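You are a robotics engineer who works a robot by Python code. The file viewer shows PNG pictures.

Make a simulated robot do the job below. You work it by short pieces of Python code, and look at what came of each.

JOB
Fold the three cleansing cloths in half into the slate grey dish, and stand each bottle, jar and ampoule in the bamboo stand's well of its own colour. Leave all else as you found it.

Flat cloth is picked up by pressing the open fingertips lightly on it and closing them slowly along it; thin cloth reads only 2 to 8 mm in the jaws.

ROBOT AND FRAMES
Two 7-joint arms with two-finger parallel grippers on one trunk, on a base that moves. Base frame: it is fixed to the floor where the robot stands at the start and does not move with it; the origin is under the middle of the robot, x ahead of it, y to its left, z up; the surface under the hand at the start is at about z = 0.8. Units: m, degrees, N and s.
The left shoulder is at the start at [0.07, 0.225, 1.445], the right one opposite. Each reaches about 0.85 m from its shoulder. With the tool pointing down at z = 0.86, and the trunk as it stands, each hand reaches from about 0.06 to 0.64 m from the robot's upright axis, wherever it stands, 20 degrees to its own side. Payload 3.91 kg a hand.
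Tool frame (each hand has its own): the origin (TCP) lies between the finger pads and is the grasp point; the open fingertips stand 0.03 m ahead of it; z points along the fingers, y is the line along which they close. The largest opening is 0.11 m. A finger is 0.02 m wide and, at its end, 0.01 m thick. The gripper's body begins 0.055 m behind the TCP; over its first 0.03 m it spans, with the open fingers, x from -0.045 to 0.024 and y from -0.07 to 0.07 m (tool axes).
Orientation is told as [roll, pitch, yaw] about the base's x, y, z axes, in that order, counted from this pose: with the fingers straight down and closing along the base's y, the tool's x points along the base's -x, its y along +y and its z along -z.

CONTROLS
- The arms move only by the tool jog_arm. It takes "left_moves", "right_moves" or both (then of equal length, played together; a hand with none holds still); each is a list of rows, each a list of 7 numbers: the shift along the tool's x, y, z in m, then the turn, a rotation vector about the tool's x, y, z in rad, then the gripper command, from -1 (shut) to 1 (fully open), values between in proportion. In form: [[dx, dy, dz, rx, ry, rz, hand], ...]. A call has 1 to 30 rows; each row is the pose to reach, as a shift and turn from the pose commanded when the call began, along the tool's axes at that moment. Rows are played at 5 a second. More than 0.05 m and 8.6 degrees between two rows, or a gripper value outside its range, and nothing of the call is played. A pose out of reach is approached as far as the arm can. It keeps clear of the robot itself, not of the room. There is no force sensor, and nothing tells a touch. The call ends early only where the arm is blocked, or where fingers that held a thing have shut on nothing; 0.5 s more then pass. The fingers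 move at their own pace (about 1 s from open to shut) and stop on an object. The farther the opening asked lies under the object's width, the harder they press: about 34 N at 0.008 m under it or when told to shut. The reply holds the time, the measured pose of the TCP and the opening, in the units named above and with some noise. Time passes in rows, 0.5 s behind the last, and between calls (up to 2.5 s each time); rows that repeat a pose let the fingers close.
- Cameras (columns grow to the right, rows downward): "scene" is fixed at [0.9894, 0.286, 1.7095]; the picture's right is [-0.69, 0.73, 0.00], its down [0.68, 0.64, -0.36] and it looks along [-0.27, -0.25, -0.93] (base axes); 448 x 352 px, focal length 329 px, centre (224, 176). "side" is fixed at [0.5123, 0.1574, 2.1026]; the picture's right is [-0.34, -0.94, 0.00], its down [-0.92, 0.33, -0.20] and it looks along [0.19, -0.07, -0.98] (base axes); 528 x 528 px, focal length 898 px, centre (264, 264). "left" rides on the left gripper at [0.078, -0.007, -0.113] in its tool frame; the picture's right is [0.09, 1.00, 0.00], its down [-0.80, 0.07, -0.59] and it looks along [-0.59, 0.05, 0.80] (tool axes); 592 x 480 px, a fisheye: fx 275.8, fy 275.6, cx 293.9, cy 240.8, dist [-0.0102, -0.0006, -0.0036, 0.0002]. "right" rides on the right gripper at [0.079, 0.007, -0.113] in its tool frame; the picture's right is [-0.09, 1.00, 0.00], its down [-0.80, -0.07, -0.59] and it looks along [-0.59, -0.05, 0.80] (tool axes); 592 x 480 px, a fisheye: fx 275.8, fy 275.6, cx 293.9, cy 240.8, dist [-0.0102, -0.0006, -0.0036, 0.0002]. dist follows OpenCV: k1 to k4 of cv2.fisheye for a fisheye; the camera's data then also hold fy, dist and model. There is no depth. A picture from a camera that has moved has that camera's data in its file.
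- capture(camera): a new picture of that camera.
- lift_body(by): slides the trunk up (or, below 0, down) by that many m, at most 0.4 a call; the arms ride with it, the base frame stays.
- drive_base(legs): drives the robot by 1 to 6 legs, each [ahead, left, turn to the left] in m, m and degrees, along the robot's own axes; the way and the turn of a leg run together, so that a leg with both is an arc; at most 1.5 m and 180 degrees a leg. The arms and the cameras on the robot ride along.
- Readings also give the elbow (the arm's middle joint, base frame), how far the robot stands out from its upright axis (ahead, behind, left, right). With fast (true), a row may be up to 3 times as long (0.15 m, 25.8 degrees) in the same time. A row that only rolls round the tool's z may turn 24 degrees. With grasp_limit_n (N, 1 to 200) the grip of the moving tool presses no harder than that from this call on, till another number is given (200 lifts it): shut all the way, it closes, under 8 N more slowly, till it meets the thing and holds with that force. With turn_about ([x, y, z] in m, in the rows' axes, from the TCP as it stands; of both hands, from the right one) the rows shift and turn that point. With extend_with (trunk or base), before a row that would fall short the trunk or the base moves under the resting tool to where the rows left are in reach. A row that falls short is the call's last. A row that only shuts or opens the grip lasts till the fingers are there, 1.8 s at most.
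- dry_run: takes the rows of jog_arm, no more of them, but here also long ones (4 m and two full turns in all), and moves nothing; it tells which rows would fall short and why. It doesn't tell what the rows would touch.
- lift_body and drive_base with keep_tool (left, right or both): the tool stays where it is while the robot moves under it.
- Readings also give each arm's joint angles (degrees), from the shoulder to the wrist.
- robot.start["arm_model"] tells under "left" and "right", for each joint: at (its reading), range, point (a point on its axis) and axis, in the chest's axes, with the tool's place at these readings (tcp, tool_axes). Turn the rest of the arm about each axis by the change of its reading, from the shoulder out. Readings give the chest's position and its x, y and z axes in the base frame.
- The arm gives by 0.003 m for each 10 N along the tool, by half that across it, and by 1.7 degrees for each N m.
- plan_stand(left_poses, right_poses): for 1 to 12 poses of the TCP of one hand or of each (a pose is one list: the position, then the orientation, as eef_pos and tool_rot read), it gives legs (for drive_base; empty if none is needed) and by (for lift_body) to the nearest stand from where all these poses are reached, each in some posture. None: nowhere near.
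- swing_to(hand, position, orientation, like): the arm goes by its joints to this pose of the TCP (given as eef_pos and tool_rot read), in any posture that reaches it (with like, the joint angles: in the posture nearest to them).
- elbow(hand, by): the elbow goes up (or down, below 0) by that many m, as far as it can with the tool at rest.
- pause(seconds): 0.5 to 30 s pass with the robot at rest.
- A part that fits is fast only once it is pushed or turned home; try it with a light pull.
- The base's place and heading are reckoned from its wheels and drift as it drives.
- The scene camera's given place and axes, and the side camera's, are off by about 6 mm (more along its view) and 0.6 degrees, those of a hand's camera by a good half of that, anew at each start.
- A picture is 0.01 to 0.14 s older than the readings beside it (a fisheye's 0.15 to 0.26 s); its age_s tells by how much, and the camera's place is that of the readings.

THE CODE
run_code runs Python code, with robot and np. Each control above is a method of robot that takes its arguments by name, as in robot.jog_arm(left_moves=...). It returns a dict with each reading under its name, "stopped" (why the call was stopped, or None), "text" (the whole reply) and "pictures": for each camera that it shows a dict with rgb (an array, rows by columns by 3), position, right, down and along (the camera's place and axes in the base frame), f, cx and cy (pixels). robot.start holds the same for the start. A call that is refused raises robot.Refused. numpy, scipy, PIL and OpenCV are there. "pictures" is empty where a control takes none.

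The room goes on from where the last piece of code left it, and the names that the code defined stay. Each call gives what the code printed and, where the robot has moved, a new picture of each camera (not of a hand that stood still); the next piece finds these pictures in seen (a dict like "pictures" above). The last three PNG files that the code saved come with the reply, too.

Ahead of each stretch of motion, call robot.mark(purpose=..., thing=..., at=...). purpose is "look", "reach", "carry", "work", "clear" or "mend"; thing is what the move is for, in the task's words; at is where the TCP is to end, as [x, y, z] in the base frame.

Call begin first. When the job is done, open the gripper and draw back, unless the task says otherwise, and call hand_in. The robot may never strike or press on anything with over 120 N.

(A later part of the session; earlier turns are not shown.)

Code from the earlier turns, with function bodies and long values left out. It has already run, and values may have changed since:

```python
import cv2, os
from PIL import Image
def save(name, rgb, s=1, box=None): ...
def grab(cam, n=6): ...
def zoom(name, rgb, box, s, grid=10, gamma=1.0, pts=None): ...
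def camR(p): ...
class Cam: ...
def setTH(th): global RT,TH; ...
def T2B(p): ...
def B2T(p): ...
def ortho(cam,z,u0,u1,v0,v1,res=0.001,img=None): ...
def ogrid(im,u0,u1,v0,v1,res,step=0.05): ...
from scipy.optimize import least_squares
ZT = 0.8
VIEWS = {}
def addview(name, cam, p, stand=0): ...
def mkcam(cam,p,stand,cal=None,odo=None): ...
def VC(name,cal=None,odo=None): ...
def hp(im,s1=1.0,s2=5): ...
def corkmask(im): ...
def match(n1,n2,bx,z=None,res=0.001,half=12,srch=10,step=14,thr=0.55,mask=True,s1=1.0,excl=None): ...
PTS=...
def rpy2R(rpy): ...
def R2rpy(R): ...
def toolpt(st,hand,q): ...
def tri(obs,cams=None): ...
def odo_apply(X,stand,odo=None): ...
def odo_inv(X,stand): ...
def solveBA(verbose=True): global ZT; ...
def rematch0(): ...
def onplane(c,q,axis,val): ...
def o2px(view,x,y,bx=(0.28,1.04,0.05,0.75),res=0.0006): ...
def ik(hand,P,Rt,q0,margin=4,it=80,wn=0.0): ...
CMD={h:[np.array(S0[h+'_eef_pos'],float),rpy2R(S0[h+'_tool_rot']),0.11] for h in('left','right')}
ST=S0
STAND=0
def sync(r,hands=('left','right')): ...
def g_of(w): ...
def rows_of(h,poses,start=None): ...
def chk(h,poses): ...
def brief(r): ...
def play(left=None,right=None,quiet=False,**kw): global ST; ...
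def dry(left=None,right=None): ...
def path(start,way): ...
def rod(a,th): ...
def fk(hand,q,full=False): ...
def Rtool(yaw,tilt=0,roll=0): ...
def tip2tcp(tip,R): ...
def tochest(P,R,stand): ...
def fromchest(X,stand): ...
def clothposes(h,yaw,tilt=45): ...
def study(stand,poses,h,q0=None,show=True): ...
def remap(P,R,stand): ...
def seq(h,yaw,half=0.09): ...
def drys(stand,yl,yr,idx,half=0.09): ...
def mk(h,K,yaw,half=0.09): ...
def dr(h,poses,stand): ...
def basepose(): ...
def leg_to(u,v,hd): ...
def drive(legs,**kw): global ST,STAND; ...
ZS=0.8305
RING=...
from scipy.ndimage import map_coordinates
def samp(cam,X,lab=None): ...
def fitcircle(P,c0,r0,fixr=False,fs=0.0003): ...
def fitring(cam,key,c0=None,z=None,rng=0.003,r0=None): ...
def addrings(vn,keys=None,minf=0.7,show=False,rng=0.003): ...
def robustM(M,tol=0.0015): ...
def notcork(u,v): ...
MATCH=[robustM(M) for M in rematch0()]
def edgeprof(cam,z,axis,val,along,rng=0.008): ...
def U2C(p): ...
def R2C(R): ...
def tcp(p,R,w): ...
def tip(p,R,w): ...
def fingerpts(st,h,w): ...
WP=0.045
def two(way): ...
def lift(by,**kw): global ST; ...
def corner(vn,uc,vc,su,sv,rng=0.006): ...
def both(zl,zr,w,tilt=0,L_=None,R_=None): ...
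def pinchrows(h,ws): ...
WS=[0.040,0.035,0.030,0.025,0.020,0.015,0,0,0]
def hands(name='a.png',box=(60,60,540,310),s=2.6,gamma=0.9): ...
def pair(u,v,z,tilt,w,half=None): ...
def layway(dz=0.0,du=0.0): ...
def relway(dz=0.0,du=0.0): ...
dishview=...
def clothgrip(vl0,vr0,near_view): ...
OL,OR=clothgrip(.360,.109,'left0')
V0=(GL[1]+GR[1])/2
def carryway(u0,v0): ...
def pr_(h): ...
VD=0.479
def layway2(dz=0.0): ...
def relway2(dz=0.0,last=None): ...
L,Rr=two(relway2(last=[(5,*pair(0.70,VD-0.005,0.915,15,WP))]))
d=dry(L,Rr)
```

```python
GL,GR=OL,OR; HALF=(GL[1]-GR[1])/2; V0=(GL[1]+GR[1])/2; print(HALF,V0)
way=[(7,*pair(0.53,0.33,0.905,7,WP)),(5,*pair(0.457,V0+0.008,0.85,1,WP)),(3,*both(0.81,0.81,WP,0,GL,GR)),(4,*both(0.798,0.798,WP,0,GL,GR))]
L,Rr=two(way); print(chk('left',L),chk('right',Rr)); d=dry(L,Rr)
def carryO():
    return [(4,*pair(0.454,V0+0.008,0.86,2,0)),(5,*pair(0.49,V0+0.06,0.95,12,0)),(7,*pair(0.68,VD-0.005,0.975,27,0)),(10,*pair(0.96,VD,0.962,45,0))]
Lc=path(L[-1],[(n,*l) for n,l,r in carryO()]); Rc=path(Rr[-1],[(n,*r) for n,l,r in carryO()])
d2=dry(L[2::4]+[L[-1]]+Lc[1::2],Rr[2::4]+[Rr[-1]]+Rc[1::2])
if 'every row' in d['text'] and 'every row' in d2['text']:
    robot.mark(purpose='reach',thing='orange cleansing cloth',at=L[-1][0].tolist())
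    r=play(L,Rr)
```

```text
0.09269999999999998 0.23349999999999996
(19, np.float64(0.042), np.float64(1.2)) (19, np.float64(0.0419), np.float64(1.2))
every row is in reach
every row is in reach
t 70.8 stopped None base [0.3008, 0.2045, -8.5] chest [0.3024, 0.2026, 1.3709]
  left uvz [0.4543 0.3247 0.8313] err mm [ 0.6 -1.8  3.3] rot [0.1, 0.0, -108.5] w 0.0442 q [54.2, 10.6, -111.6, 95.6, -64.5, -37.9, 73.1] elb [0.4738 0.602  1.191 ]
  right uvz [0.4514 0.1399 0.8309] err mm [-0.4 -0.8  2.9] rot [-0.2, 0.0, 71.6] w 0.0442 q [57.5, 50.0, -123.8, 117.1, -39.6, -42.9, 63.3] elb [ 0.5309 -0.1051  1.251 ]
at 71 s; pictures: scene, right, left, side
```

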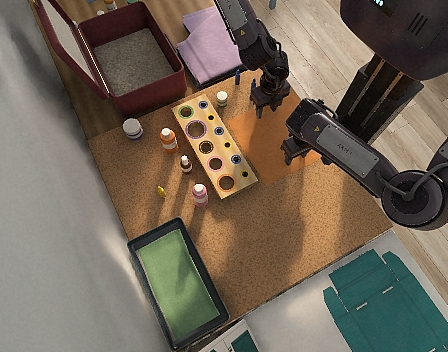

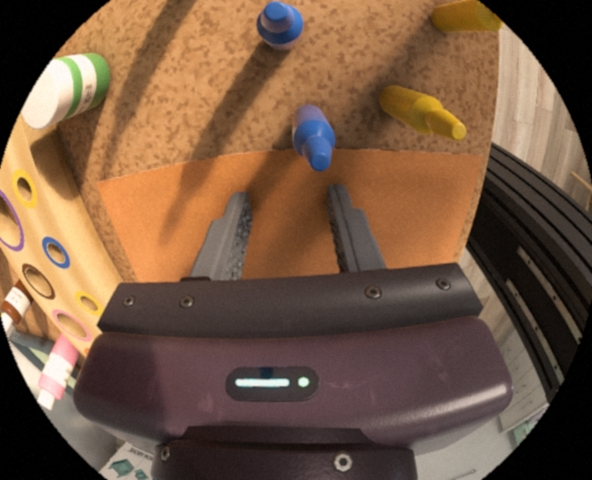

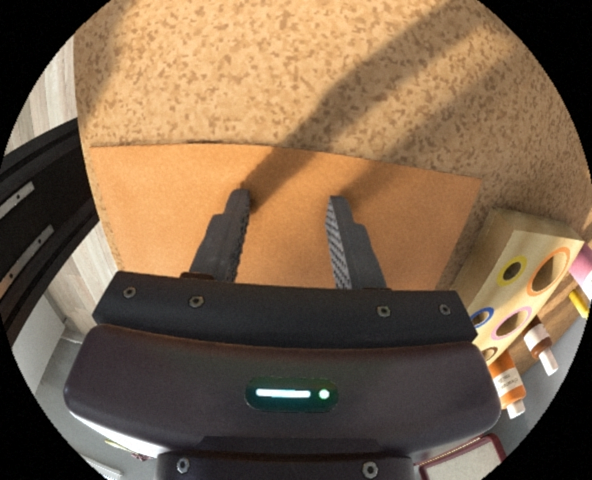

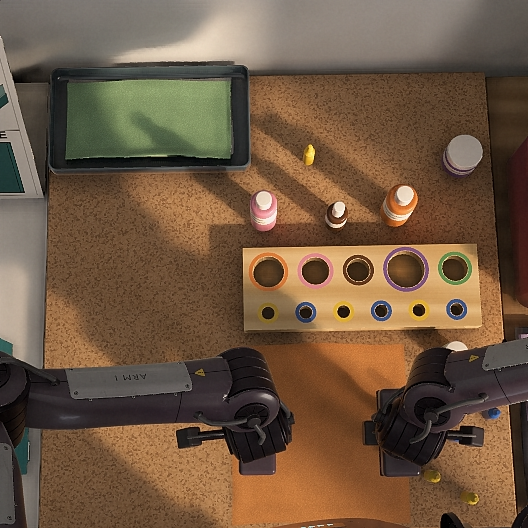

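```python
addview('right6','right',grab('right',5),STAND); addview('left6','left',grab('left',5),STAND)
robot.mark(purpose='work',thing='orange cleansing cloth',at=CMD['left'][0].tolist())
r=play(pinchrows('left',WS),pinchrows('right',WS))
if r['stopped'] and 'left the tool' in r['stopped']:
    sync(ST)
    w0=min(r['left_grip_width'],r['right_grip_width']); ws=[w0]+[w for w in WS if w<w0-0.003]
    r=play(*[[(CMD[h][0]+[0,0,-0.0028],CMD[h][1],w) for w in ws] for h in('left','right')])
pl,pr=hands()
for vn,p,v,u in[('l',mkcam('left',pl,STAND),GL[1],GL[0]),('r',mkcam('right',pr,STAND),GR[1],GR[0])]:
    print(vn,edgeprof(p,ZT+.001,0,u+.111,[v],.008)-u,u-edgeprof(p,ZT+.001,0,u-.111,[v],.008))
```

```text
t 72.9 stopped stopped in row 3 (left hand): the held thing left the tool; the commanded pose is now the measured one base [0.3007, 0.2045, -8.5] chest [0.3029, 0.2021, 1.3704]
  left uvz [0.4541 0.3244 0.8315] err mm [ 0.4 -2.   3.5] rot [0.0, 0.1, -108.6] w 0.0292 q [54.2, 10.6, -111.5, 95.7, -64.8, -37.9, 73.3] elb [0.4738 0.602  1.19  ]
  right uvz [0.451  0.1404 0.8311] err mm [-0.7 -0.2  3.1] rot [-0.1, 0.0, 71.6] w 0.0285 q [57.4, 49.9, -123.7, 117.3, -40.1, -43.1, 63.7] elb [ 0.5318 -0.1048  1.25  ]
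time_s: 72.9
left_eef_pos: [0.5322, 0.1625, 0.8315]
left_tool_rot: [0.0, 0.1, -108.6]
left_grip_width: 0.0292
left_joint angles: [54.2, 10.6, -111.5, 95.7, -64.8, -37.9, 73.3]
left_elbow: [0.642, 0.418, 1.19]
right_eef_pos: [0.4707, -0.011, 0.8311]
right_tool_rot: [-0.1, 0.0, 71.6]
right_grip_width: 0.0285
right_joint angles: [57.4, 49.9, -123.7, 117.3, -40.1, -43.1, 63.7]
right_elbow: [0.47, -0.27, 1.25]
left joints allow a turn about the tool's z of: [270.0, -300.0]
right joints allow a turn about the tool's z of: [120.0, -250.0]
trunk travel left (down, up): [-0.866, 0.074]
robot x, y, heading: [0.3007, 0.2045, -8.5]
stands out: [0.38, 0.26, 0.33, 0.52]
chest position: [0.3029, 0.2021, 1.3704]
chest axes: [[0.9892, -0.1464, -0.0026], [0.1464, 0.9892, 0.001], [0.0025, -0.0014, 1.0]]
stopped in row 3 (left hand): the held thing left the tool; the commanded pose is now the measured one
t 79.8 stopped None base [0.3008, 0.2045, -8.5] chest [0.3026, 0.2024, 1.3707]
  left uvz [0.4538 0.3237 0.8313] err mm [-0.6 -0.6  2.6] rot [0.0, 0.1, -108.7] w 0.0055 q [54.1, 10.4, -111.5, 95.6, -64.7, -38.0, 73.2] elb [0.4741 0.6011 1.19  ]
  right uvz [0.4523 0.1407 0.8309] err mm [ 1.4 -0.1  2.6] rot [-0.3, 0.1, 71.6] w 0.0021 q [57.4, 49.8, -123.6, 117.1, -40.0, -43.1, 63.6] elb [ 0.5318 -0.1048  1.25  ]
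l [0.11] [0.1118]
r [0.1132] [0.1074]
at 80 s; pictures: scene, right, left, side, a.png
```

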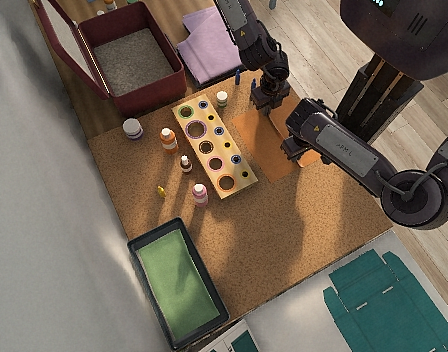

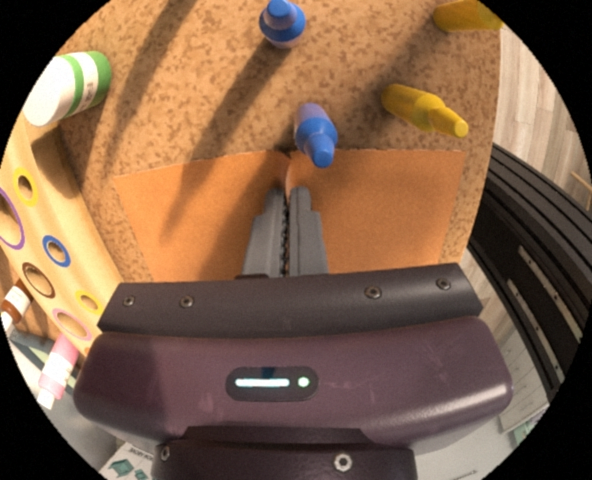

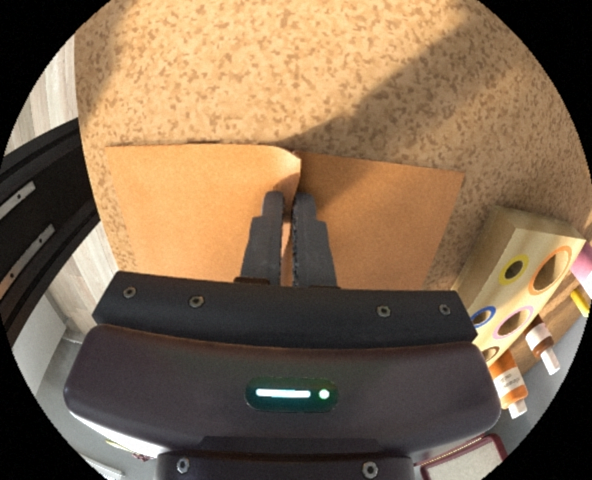

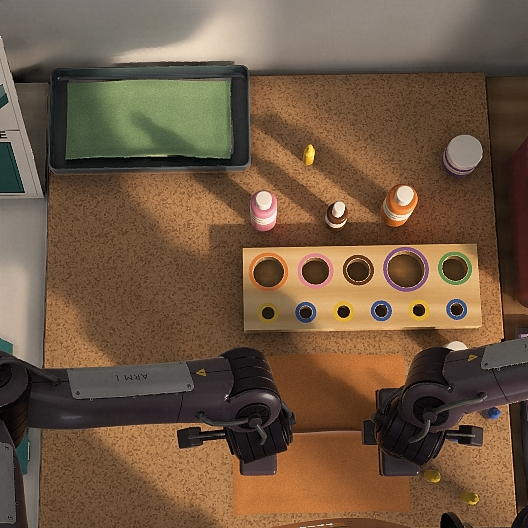

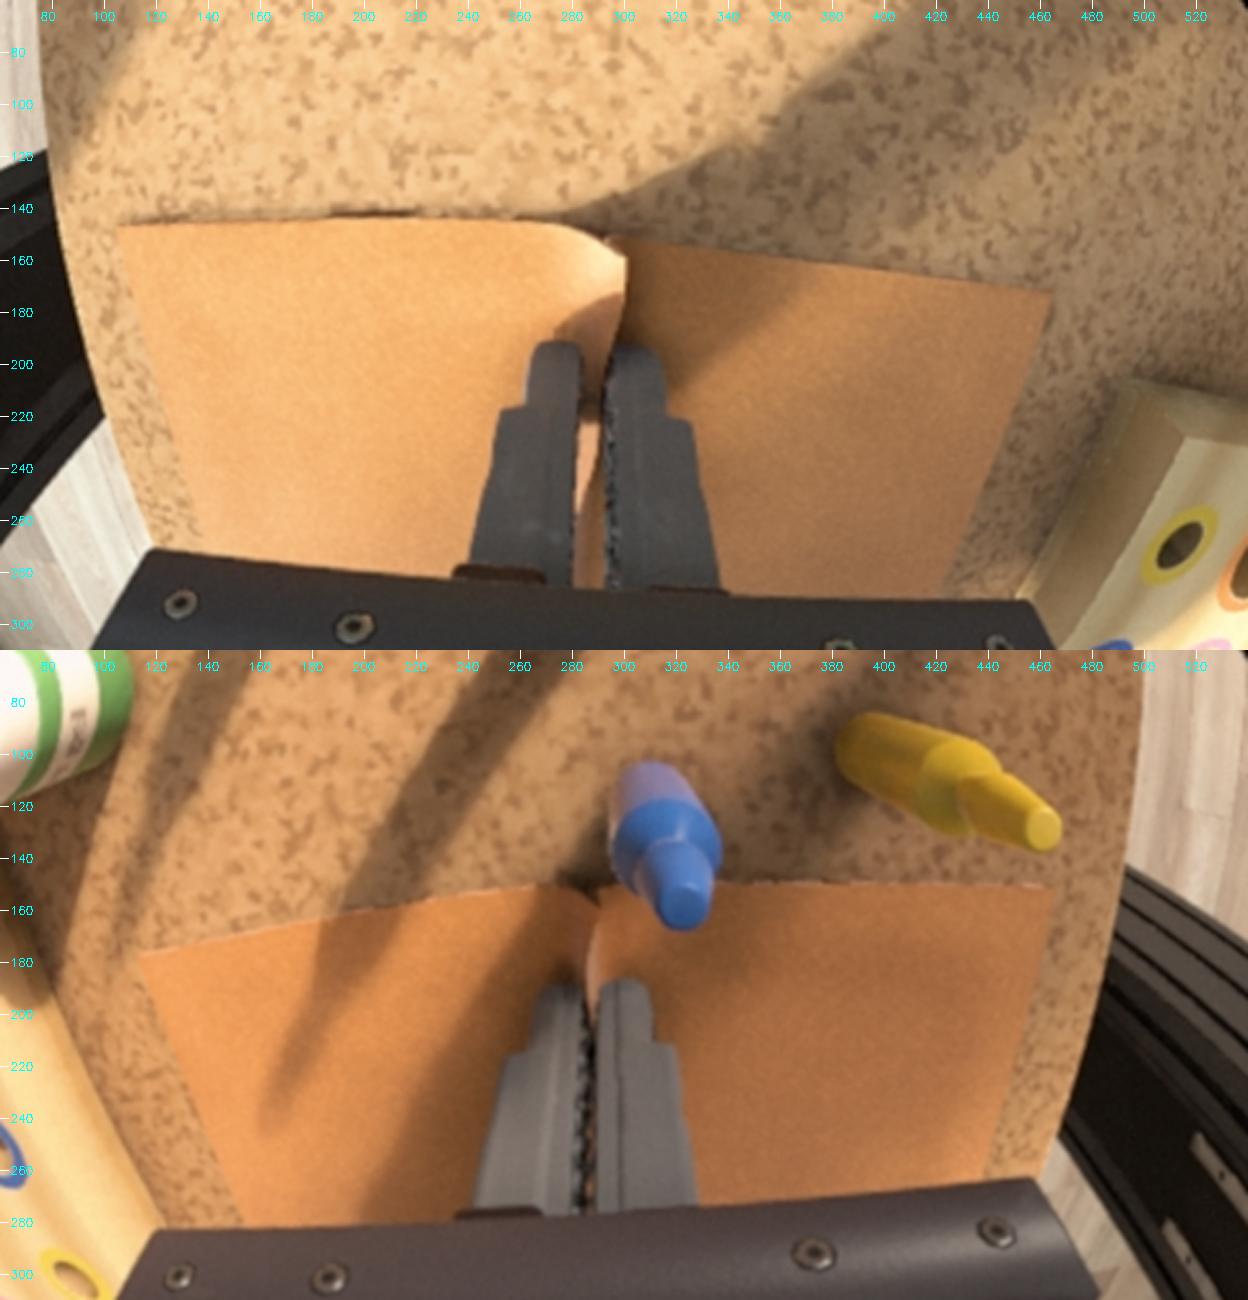

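```python
HALF=0.0917; V0=0.2323
L,Rr=two(carryO()); print(chk('left',L),chk('right',Rr)); d=dry(L,Rr)
if 'every row' in d['text']:
    robot.mark(purpose='carry',thing='orange cleansing cloth',at=L[-1][0].tolist())
    r=play(L,Rr); pl,pr=hands(box=(120,60,480,300),s=3.0)
```

```text
(26, np.float64(0.0461), np.float64(2.14)) (26, np.float64(0.0461), np.float64(2.14))
every row is in reach
t 86.2 stopped None base [0.3007, 0.2045, -8.5] chest [0.3073, 0.204, 1.3714]
  left uvz [0.9384 0.5729 0.9826] err mm [ 0.3  2.2 -0.6] rot [45.3, -0.1, -108.4] w 0.0021 q [77.5, 21.8, -110.3, 53.3, -21.1, -13.7, 21.4] elb [0.5029 0.6657 1.303 ]
  right uvz [0.939  0.3899 0.9834] err mm [1.  2.4 0.2] rot [-45.1, 0.3, 71.6] w 0.0021 q [81.1, -4.9, -122.3, 42.3, -41.2, -24.8, 62.2] elb [0.6069 0.1752 1.315 ]
at 86 s; pictures: scene, right, left, side, a.png
```

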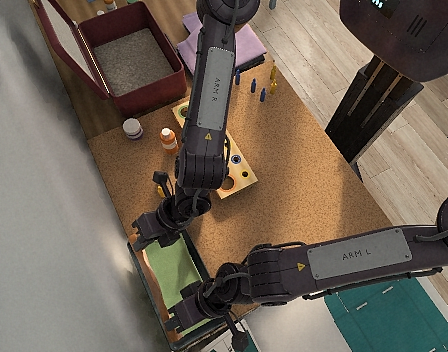

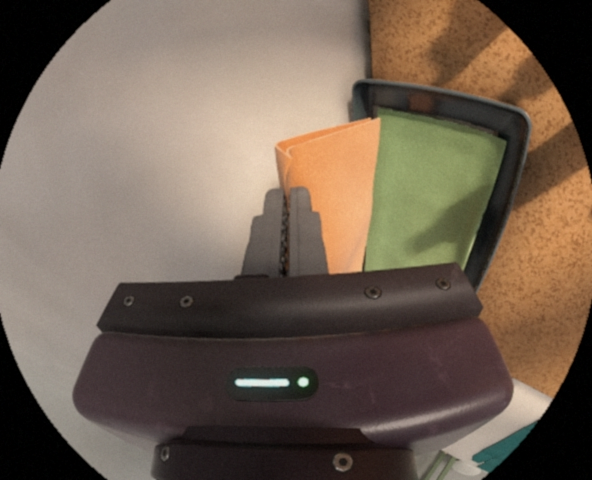

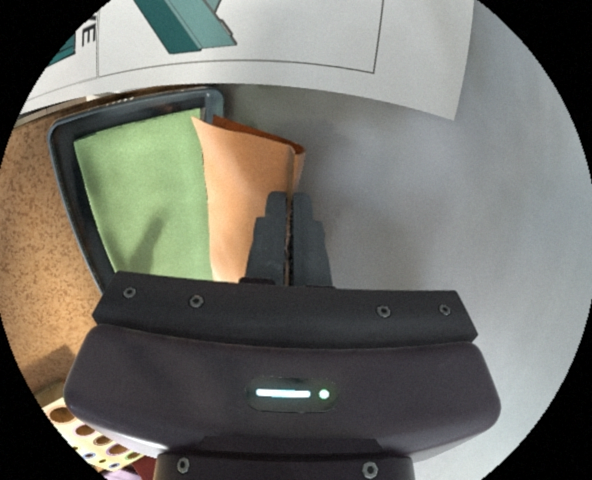

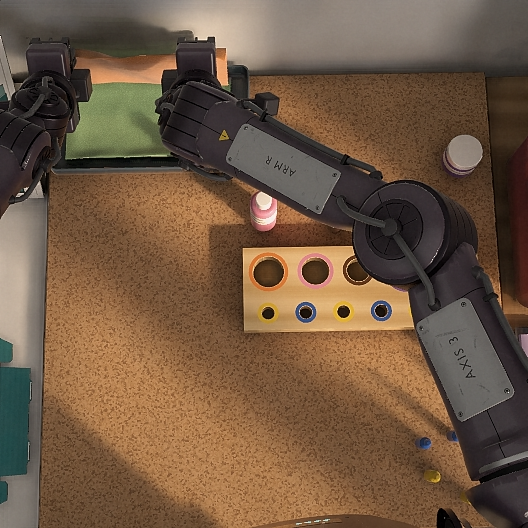

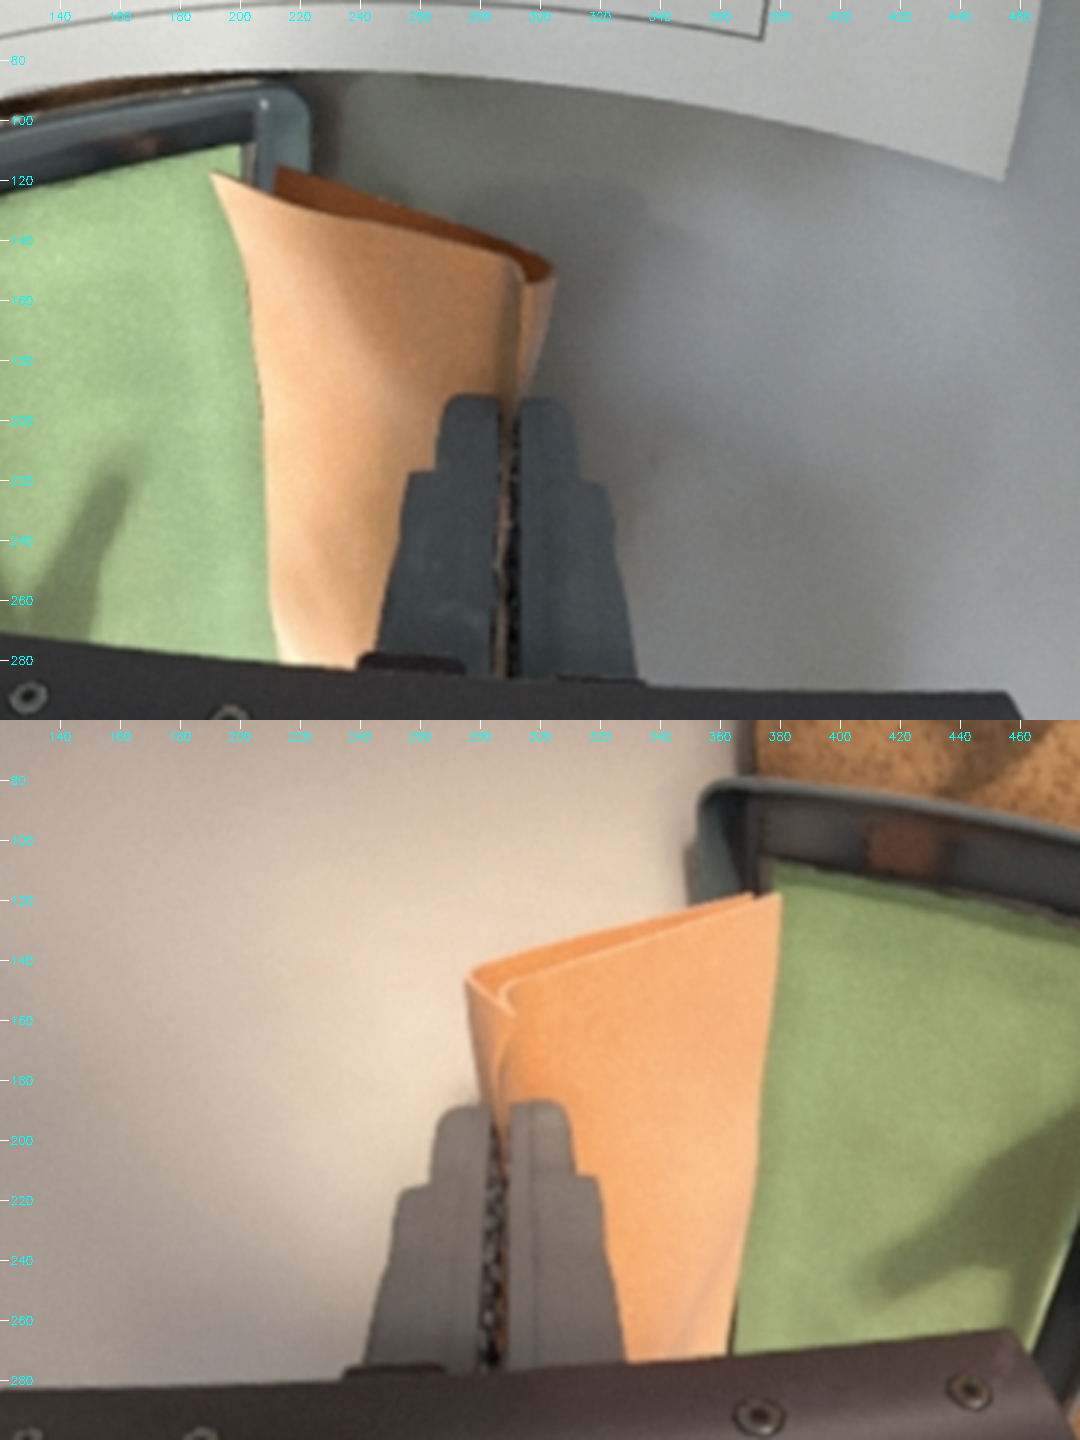

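```python
VD=0.476
L,Rr=two(layway2(0.004)); print(chk('left',L),chk('right',Rr)); d=dry(L,Rr)
if 'every row' in d['text']:
    robot.mark(purpose='work',thing='orange cleansing cloth',at=L[-1][0].tolist())
    r=play(L,Rr); pl,pr=hands(box=(120,80,480,300),s=3.2)
```

```text
(19, np.float64(0.0133), np.float64(2.33)) (19, np.float64(0.0133), np.float64(2.33))
every row is in reach
t 91.9 stopped None base [0.3007, 0.2045, -8.5] chest [0.307, 0.2039, 1.3709]
  left uvz [0.8634 0.5695 0.8584] err mm [ 0.9  1.6 -1.1] rot [23.7, -0.2, -108.4] w 0.0021 q [68.7, 11.4, -113.1, 35.2, -34.5, -0.4, 22.3] elb [0.5091 0.6129 1.256 ]
  right uvz [0.8657 0.3877 0.8574] err mm [ 3.6  2.4 -2.1] rot [-23.7, 0.4, 71.6] w 0.0021 q [61.3, -17.9, -96.4, 5.3, -42.3, -18.1, 29.1] elb [0.5471 0.233  1.235 ]
at 92 s; pictures: scene, right, left, side, a.png
```

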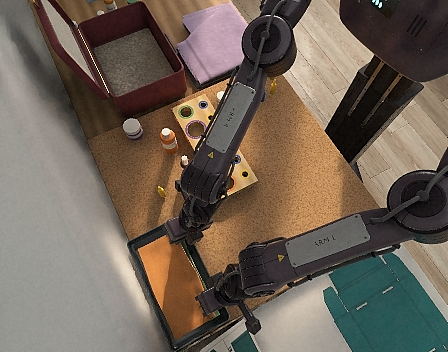

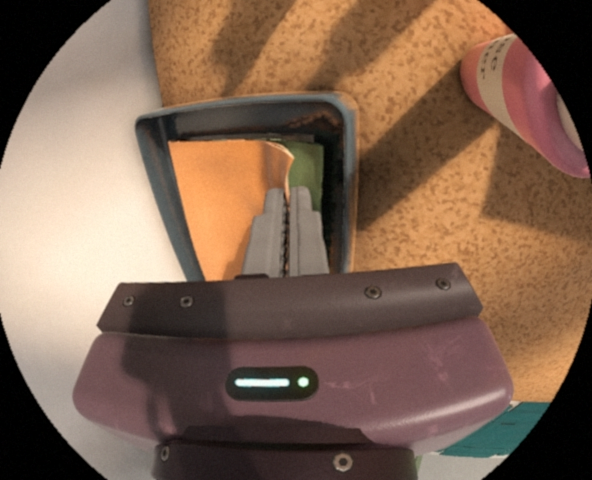

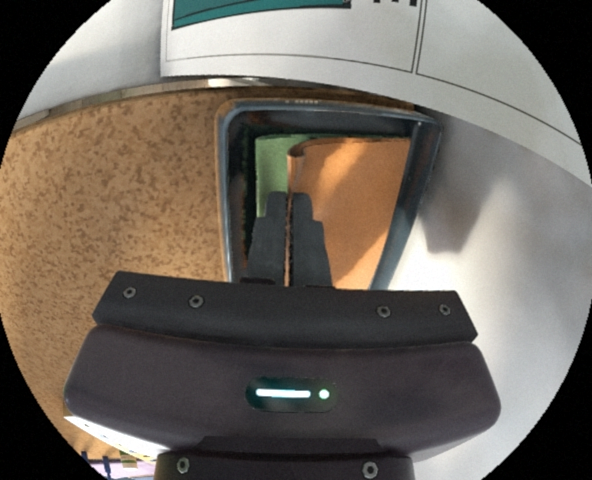

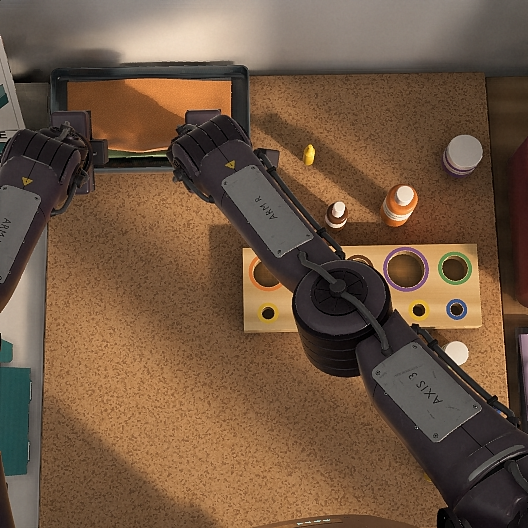

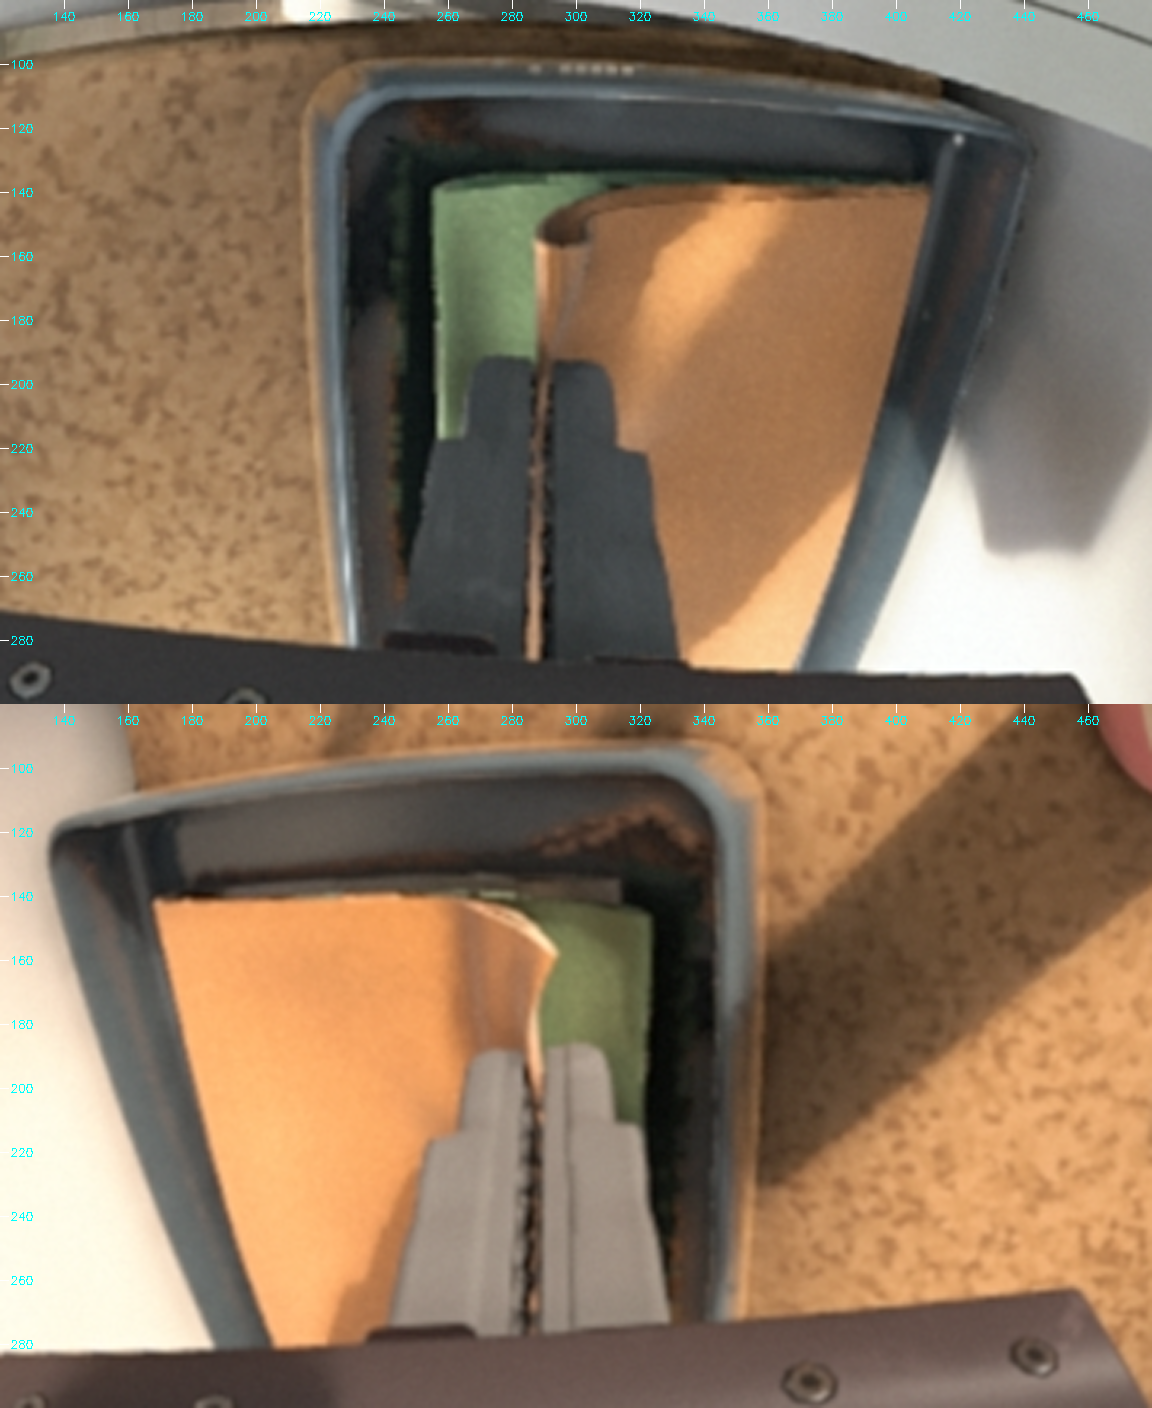

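```python
def notcork2(u,v): return notcork(u,v)
for a,bx in[('right6',(0.33,0.62,-0.04,0.12))]:
    M=robustM(match(a,'side1',bx,step=6,half=9,srch=6,thr=0.7,excl=notcork)); print(a,len(M['raw']),np.median(M['raw'][:,2:4],0)*1000); MATCH.append(M)
solveBA(); W={k:B2T(tri(o)) for k,o in PTS.items()}
for k in W: print(k,W[k])
# hole radii: radial brightness profiles
for vn,keys in[('right3',list(RING)),('right4',['wO','wy1']),('right5',['wy1'])]:
    cam=VC(vn)
    for k in keys:
        c,r,f=fitring(cam,k,rng=0.004); an=np.linspace(0,2*np.pi,180,endpoint=False); rr=np.arange(RING[k]-0.0095,RING[k]-0.003,0.0001)
        X=np.stack([c[0]+np.cos(an)[:,None]*rr,c[1]+np.sin(an)[:,None]*rr,np.full((180,len(rr)),ZS)],-1); S=samp(cam,X).mean(-1)
        dark=np.argsort(S[:,:15].mean(1))[:50]; prof=S[dark].mean(0); g=np.gradient(prof); print(vn,k,'ring',round(r*1000,1),'hole r',round(rr[g.argmax()]*1000,2))
bx=(0.59,0.73,0.0,0.35)
Image.fromarray(np.vstack([ogrid(ortho(VC(n),ZS,*bx,0.00025),*bx,0.00025,0.01) for n in['right3']])).save('a.png')
zoom('b.png',VIEWS['right4']['p']['rgb'],(140,0,440,130),4.5,gamma=0.7)
zoom('c.png',VIEWS['right6']['p']['rgb'],(230,0,510,190),5,gamma=0.9)
```

```text
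right6 226 [-2.7872 -1.1654]
cost 108.81839262405227 n 3465 ZT 0.799778337667617 +- 0.0005774279254507455
side [-1.5298  2.7833  1.0586] [0.0503 0.0322 0.0363] sd [2.2355 2.1517 1.2472] [0.0931 0.0983 0.0719]
scene [ 3.6415 -0.2903 -8.5054] [ 0.2698  0.0739 -0.1337] sd [2.1005 2.1975 1.3842] [0.1233 0.1132 0.0735]
left [ 2.9665 -1.543   1.2877] [-0.0726  0.2615  0.0419] sd [0.4228 0.4134 0.6349] [0.0593 0.0771 0.0634]
right [2.2539 1.9541 1.8493] [-0.0062  0.5269 -0.2643] sd [0.4016 0.4315 0.5475] [0.0677 0.0665 0.0629]
odo 1 [1.1505 0.7328] -0.2692185845739239 [0.9647 0.9999]
odo 2 [ 1.1899 -0.5214] -0.23421687894216767 [0.5838 0.5505]
tY1 [0.3603 0.033  0.8656]
tY2 [0.39   0.0825 0.866 ]
tB1 [0.435  0.0926 0.8648]
tB2 [0.444  0.0479 0.8651]
tB3 [ 0.4743 -0.0046  0.866 ]
cG [0.5571 0.0423 0.8436]
cP [0.852  0.0137 0.8478]
cO [0.7719 0.1137 0.9041]
cBr [0.7594 0.2043 0.89  ]
cPk [0.7666 0.31   0.9152]
tY3 [0.856  0.241  0.8672]
wO [0.6797 0.3043 0.8303]
wPk [0.6799 0.2365 0.8304]
wBr [0.6802 0.1746 0.83  ]
wP [0.6804 0.1058 0.8303]
wG [0.681  0.0345 0.8293]
wy1 [0.6197 0.3057 0.8302]
wb1 [0.6197 0.2518 0.8309]
wy2 [0.62   0.1979 0.8307]
wb2 [0.6202 0.144  0.8308]
wy3 [0.6204 0.09   0.8306]
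wb3 [0.6208 0.0363 0.8305]
kNL [0.5836 0.6234 0.8006]
kFL [0.8349 0.6219 0.8   ]
kFR [0.8335 0.3714 0.8003]
right3 wO ring 28.4 hole r 21.9
right3 wPk ring 26.0 hole r 19.5
right3 wBr ring 22.2 hole r 15.8
right3 wP ring 32.8 hole r 26.3
right3 wG ring 24.3 hole r 17.9
right3 wy1 ring 15.1 hole r 8.7
right3 wb1 ring 14.7 hole r 8.5
right3 wy2 ring 15.1 hole r 8.7
right3 wb2 ring 14.9 hole r 8.3
right3 wy3 ring 15.1 hole r 8.6
right3 wb3 ring 14.8 hole r 8.2
right4 wO ring 28.4 hole r 21.9
right4 wy1 ring 15.1 hole r 8.5
right5 wy1 ring 15.1 hole r 8.7
at 92 s; pictures: a.png, b.png, c.png
```

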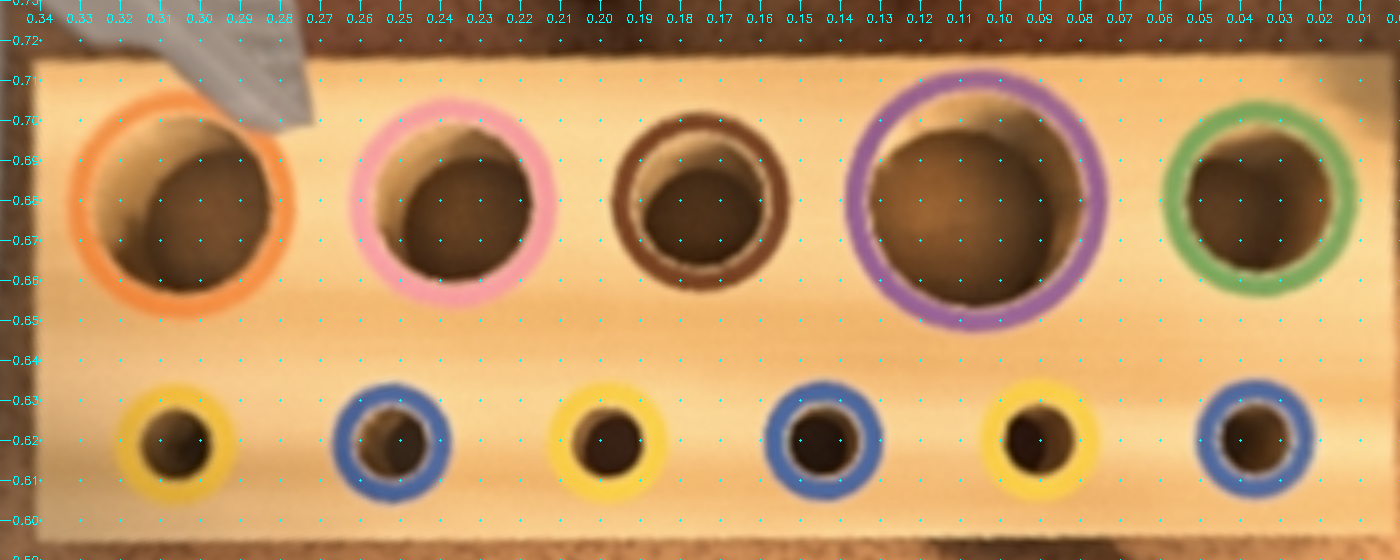

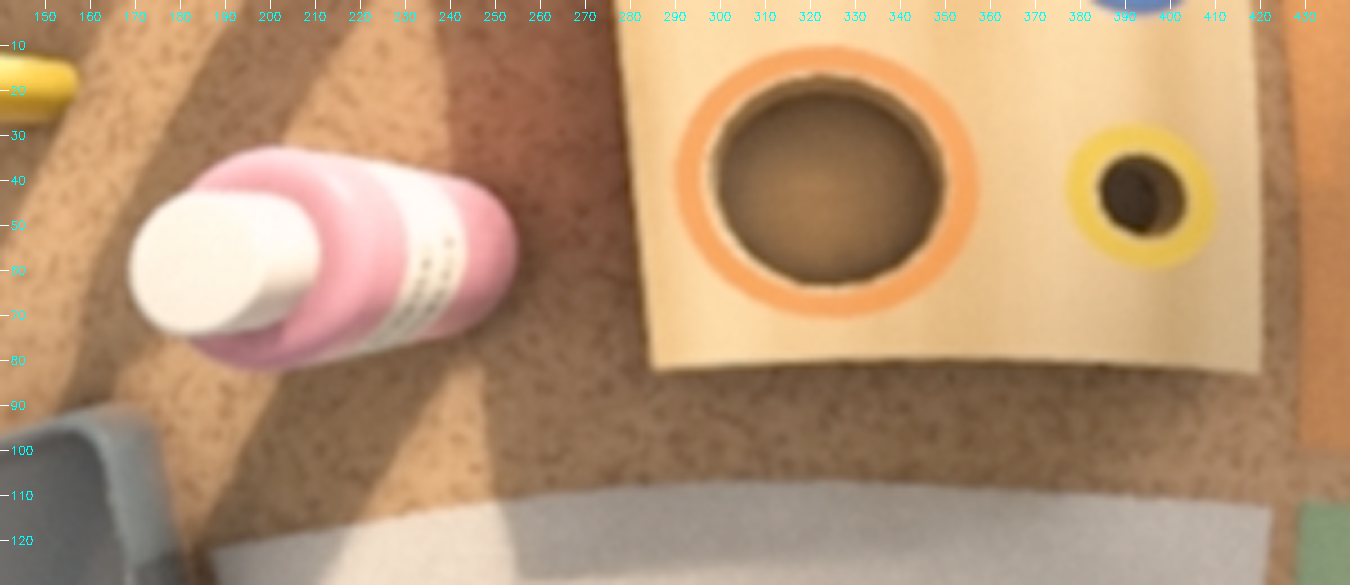

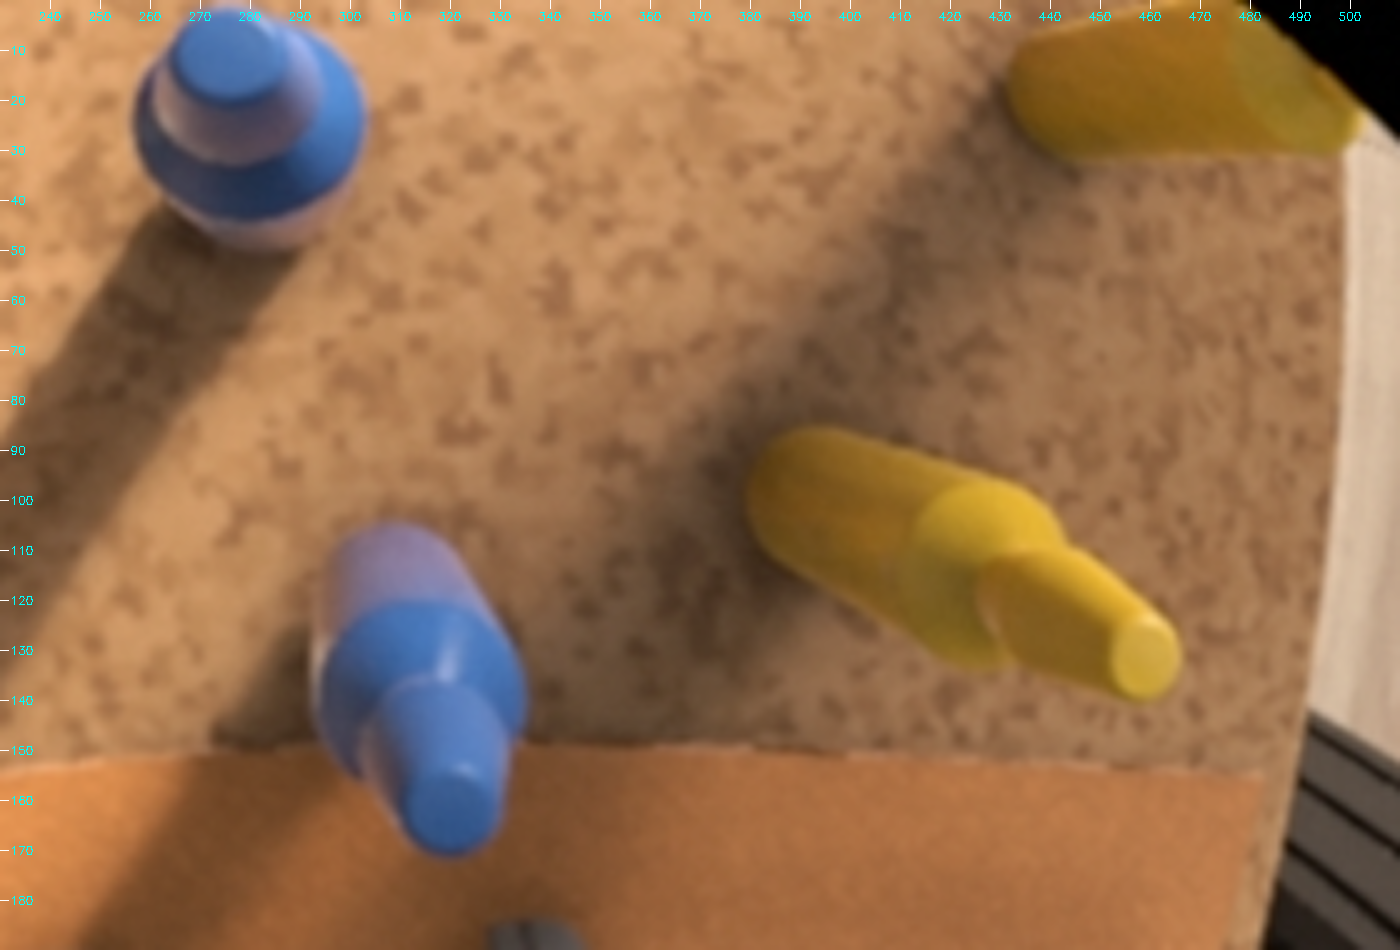

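```python
def dense(prof,n=0.0005):
    prof=np.array(prof,float); out=[]
    for a,b in zip(prof[:-1],prof[1:]):
        k=max(2,int(np.ceil(abs(b[0]-a[0])/n))); out.append(a+(b-a)*np.linspace(0,1,k,endpoint=False)[:,None])
    return np.vstack(out+[prof[-1:]])
def silf(o,d,base,prof,tilt=(0,0)):
    "o,d: ray origin / directions in table frame; returns signed miss distance and the height where it is least"
    pr=dense(prof); z=base[2]+pr[:,0]; t=(z[None]-o[2])/d[:,2:3]
    ex=o[0]+d[:,0:1]*t-(base[0]+tilt[0]*pr[:,0]); ey=o[1]+d[:,1:2]*t-(base[1]+tilt[1]*pr[:,0])
    f=np.hypot(ex,ey)-pr[:,1]; k=f.argmin(1); return f[np.arange(len(d)),k],pr[k,0]
def outline(cam,base,prof,tilt=(0,0),up=3):
    pr=np.array(prof); an=np.linspace(0,2*np.pi,48)
    X=np.array([[base[0]+tilt[0]*z+r*np.cos(a),base[1]+tilt[1]*z+r*np.sin(a),base[2]+z] for z,r in pr for a in an]); q=cam.proj(T2B(X))
    x0,y0=np.floor(q.min(0)-3); x1,y1=np.ceil(q.max(0)+3)
    up=up if (x1-x0)*(y1-y0)<6000 else 1
    xs=np.arange(x0,x1,1/up); ys=np.arange(y0,y1,1/up); G=np.stack(np.meshgrid(xs,ys),-1)
    f,_=silf(B2T(cam.t),B2T(cam.ray(G.reshape(-1,2))),base,prof,tilt); f=f.reshape(G.shape[:2])
    cs,_=cv2.findContours((f<0).astype(np.uint8),cv2.RETR_EXTERNAL,cv2.CHAIN_APPROX_NONE); c=max(cs,key=len)[::up,0]
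    gy,gx=np.gradient(f,1/up); g=np.c_[gx[c[:,1],c[:,0]],gy[c[:,1],c[:,0]]]; gn=np.linalg.norm(g,axis=1,keepdims=True)+1e-12
    P=G[c[:,1],c[:,0]]-g/gn**2*f[c[:,1],c[:,0]][:,None]; _,hz=silf(B2T(cam.t),B2T(cam.ray(P)),base,prof,tilt)
    return P,g/gn,gn[:,0],hz
def labof(cam):
    if not hasattr(cam,'lab'): cam.lab=cv2.cvtColor(cv2.GaussianBlur(cam.rgb.astype(np.float32)/255,(0,0),0.5),cv2.COLOR_RGB2LAB)
    return cam.lab
def edges(cam,P,N,rng=2.5,wl=0.4,ming=5):
    s=np.arange(-rng-0.8,rng+0.81,0.1); Q=P[:,None]+N[:,None]*s[None,:,None]-0.5; lab=labof(cam)
    S=np.stack([map_coordinates(lab[...,k],[Q[...,1],Q[...,0]],order=3,mode='nearest') for k in range(3)],-1)
    g=np.linalg.norm((S[:,16:]-S[:,:-16])*[wl,1,1],axis=-1); k=g.argmax(1); ok=(k>0)&(k<g.shape[1]-1)&(g.max(1)>ming)
    E=P+N*s[k+8][:,None]; ok&=(E[:,0]>2)&(E[:,1]>2)&(E[:,0]<cam.rgb.shape[1]-2)&(E[:,1]<cam.rgb.shape[0]-2)
    return E,ok
def fitobj(cams,x0,model,sig,sel=None,rngs=(3.5,2,1.5),wl=0.4):
    "model(x,i)->(base,prof,tilt) for camera i; sig: prior widths"
    x=np.array(x0,float); x0=x.copy(); sig=np.array(sig,float)
    for rng in rngs:
        D=[]
        for i,c in enumerate(cams):
            P,N,gn,hz=outline(c,*model(x,i)); E,ok=edges(c,P,N,rng,wl)
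            if sel is not None: ok&=sel(i,P,hz)
            D.append((B2T(c.t),B2T(c.ray(E[ok])),gn[ok],E[ok]))
        def res(y):
            r=[silf(o,d,*model(y,i))[0]/gn for i,(o,d,gn,E) in enumerate(D) if len(d)]
            r=np.concatenate(r); r=np.sign(r)*np.sqrt(np.log1p((r/0.4)**2))*0.6
            return np.r_[r,(y-x0)/sig]
        s=least_squares(res,x,x_scale=sig,diff_step=None); x=s.x
    rr=np.concatenate([silf(o,d,*model(x,i))[0]/gn for i,(o,d,gn,E) in enumerate(D) if len(d)])
    return x,D,(len(rr),round(float(np.median(np.abs(rr))),2))
def showfit(cam,mdl,E=None,s=6,pad=8):
    P,N,gn,hz=outline(cam,*mdl); x0,y0=np.maximum(np.floor(P.min(0)-pad),0).astype(int); x1,y1=np.ceil(P.max(0)+pad).astype(int)
    im=zoom(None,cam.rgb,(x0,y0,x1,y1),s,grid=0)
    for q in P: cv2.circle(im,(int((q[0]-x0)*s*16-8),int((q[1]-y0)*s*16-8)),14,(255,0,0),-1,cv2.LINE_AA,4)
    if E is not None:
        for q in E: cv2.circle(im,(int((q[0]-x0)*s*16-8),int((q[1]-y0)*s*16-8)),12,(0,255,0),-1,cv2.LINE_AA,4)
    return im
def tile(ims,name,wmax=1400):
    rows=[[]]; w=0
    for im in ims:
        if w+im.shape[1]>wmax and rows[-1]: rows.append([]); w=0
        rows[-1].append(im); w+=im.shape[1]+4
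    Wd=max(sum(i.shape[1]+4 for i in r) for r in rows); H=sum(max(i.shape[0] for i in r)+4 for r in rows); out=np.zeros((H,Wd,3),np.uint8); y=0
    for r in rows:
        x=0
        for i in r: out[y:y+i.shape[0],x:x+i.shape[1]]=i; x+=i.shape[1]+4
        y+=max(i.shape[0] for i in r)+4
    Image.fromarray(out).save(name)
def ampprof(p): r,f,hs,hn,rn,hb,rb,H,rt=p; return [(0,r-f),(f,r),(hs,r),(hn,rn),(hb,rb),(H,rt)]
AP0=[0.0078,0.0008,0.040,0.047,0.0035,0.052,0.0052,0.066,0.003]
vl=[('tB1','right6'),('tY2','right6'),('tB1','left0'),('tY2','left0'),('tB3','left0'),('tY1','left0'),('tB3','right2'),('tB1','right0'),('tY2','right0'),('tY1','right0')]
cams=[VC(v) for k,v in vl]
x0=np.r_[AP0,np.concatenate([W[k][:2] for k,v in vl])]
mdl=lambda x,i:((x[9+2*i],x[10+2*i],ZT),ampprof(x[:9]),(0,0))
x,D,q=fitobj(cams,x0,mdl,[.001,.0005,.003,.003,.001,.003,.001,.002,.001]+[.002]*(2*len(vl)))
AP=x[:9]; print(AP*1000,q)
for i,(k,v) in enumerate(vl): print(k,v,x[9+2*i:11+2*i],(x[9+2*i:11+2*i]-W[k][:2])*1000)
tile([showfit(c,mdl(x,i),D[i][3]) for i,c in enumerate(cams)],'a.png')
```

```text
[ 7.9029  1.924  42.2971 46.5005  3.8492 53.1125  5.1477 65.9508  3.0609] (1015, 0.19)
tB1 right6 [0.4355 0.0925] [ 0.5127 -0.0682]
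tY2 right6 [0.3911 0.0824] [ 1.0592 -0.1149]
tB1 left0 [0.4351 0.0921] [ 0.0959 -0.4595]
tY2 left0 [0.3898 0.0825] [-0.2165 -0.0075]
tB3 left0 [ 0.4749 -0.0053] [ 0.6248 -0.7704]
tY1 left0 [0.36   0.0328] [-0.2486 -0.2077]
tB3 right2 [ 0.4739 -0.0055] [-0.3292 -0.9678]
tB1 right0 [0.4351 0.0928] [0.0598 0.1986]
tY2 right0 [0.3903 0.0825] [0.284  0.0073]
tY1 right0 [0.3606 0.0329] [ 0.3358 -0.1338]
at 92 s; pictures: a.png
```

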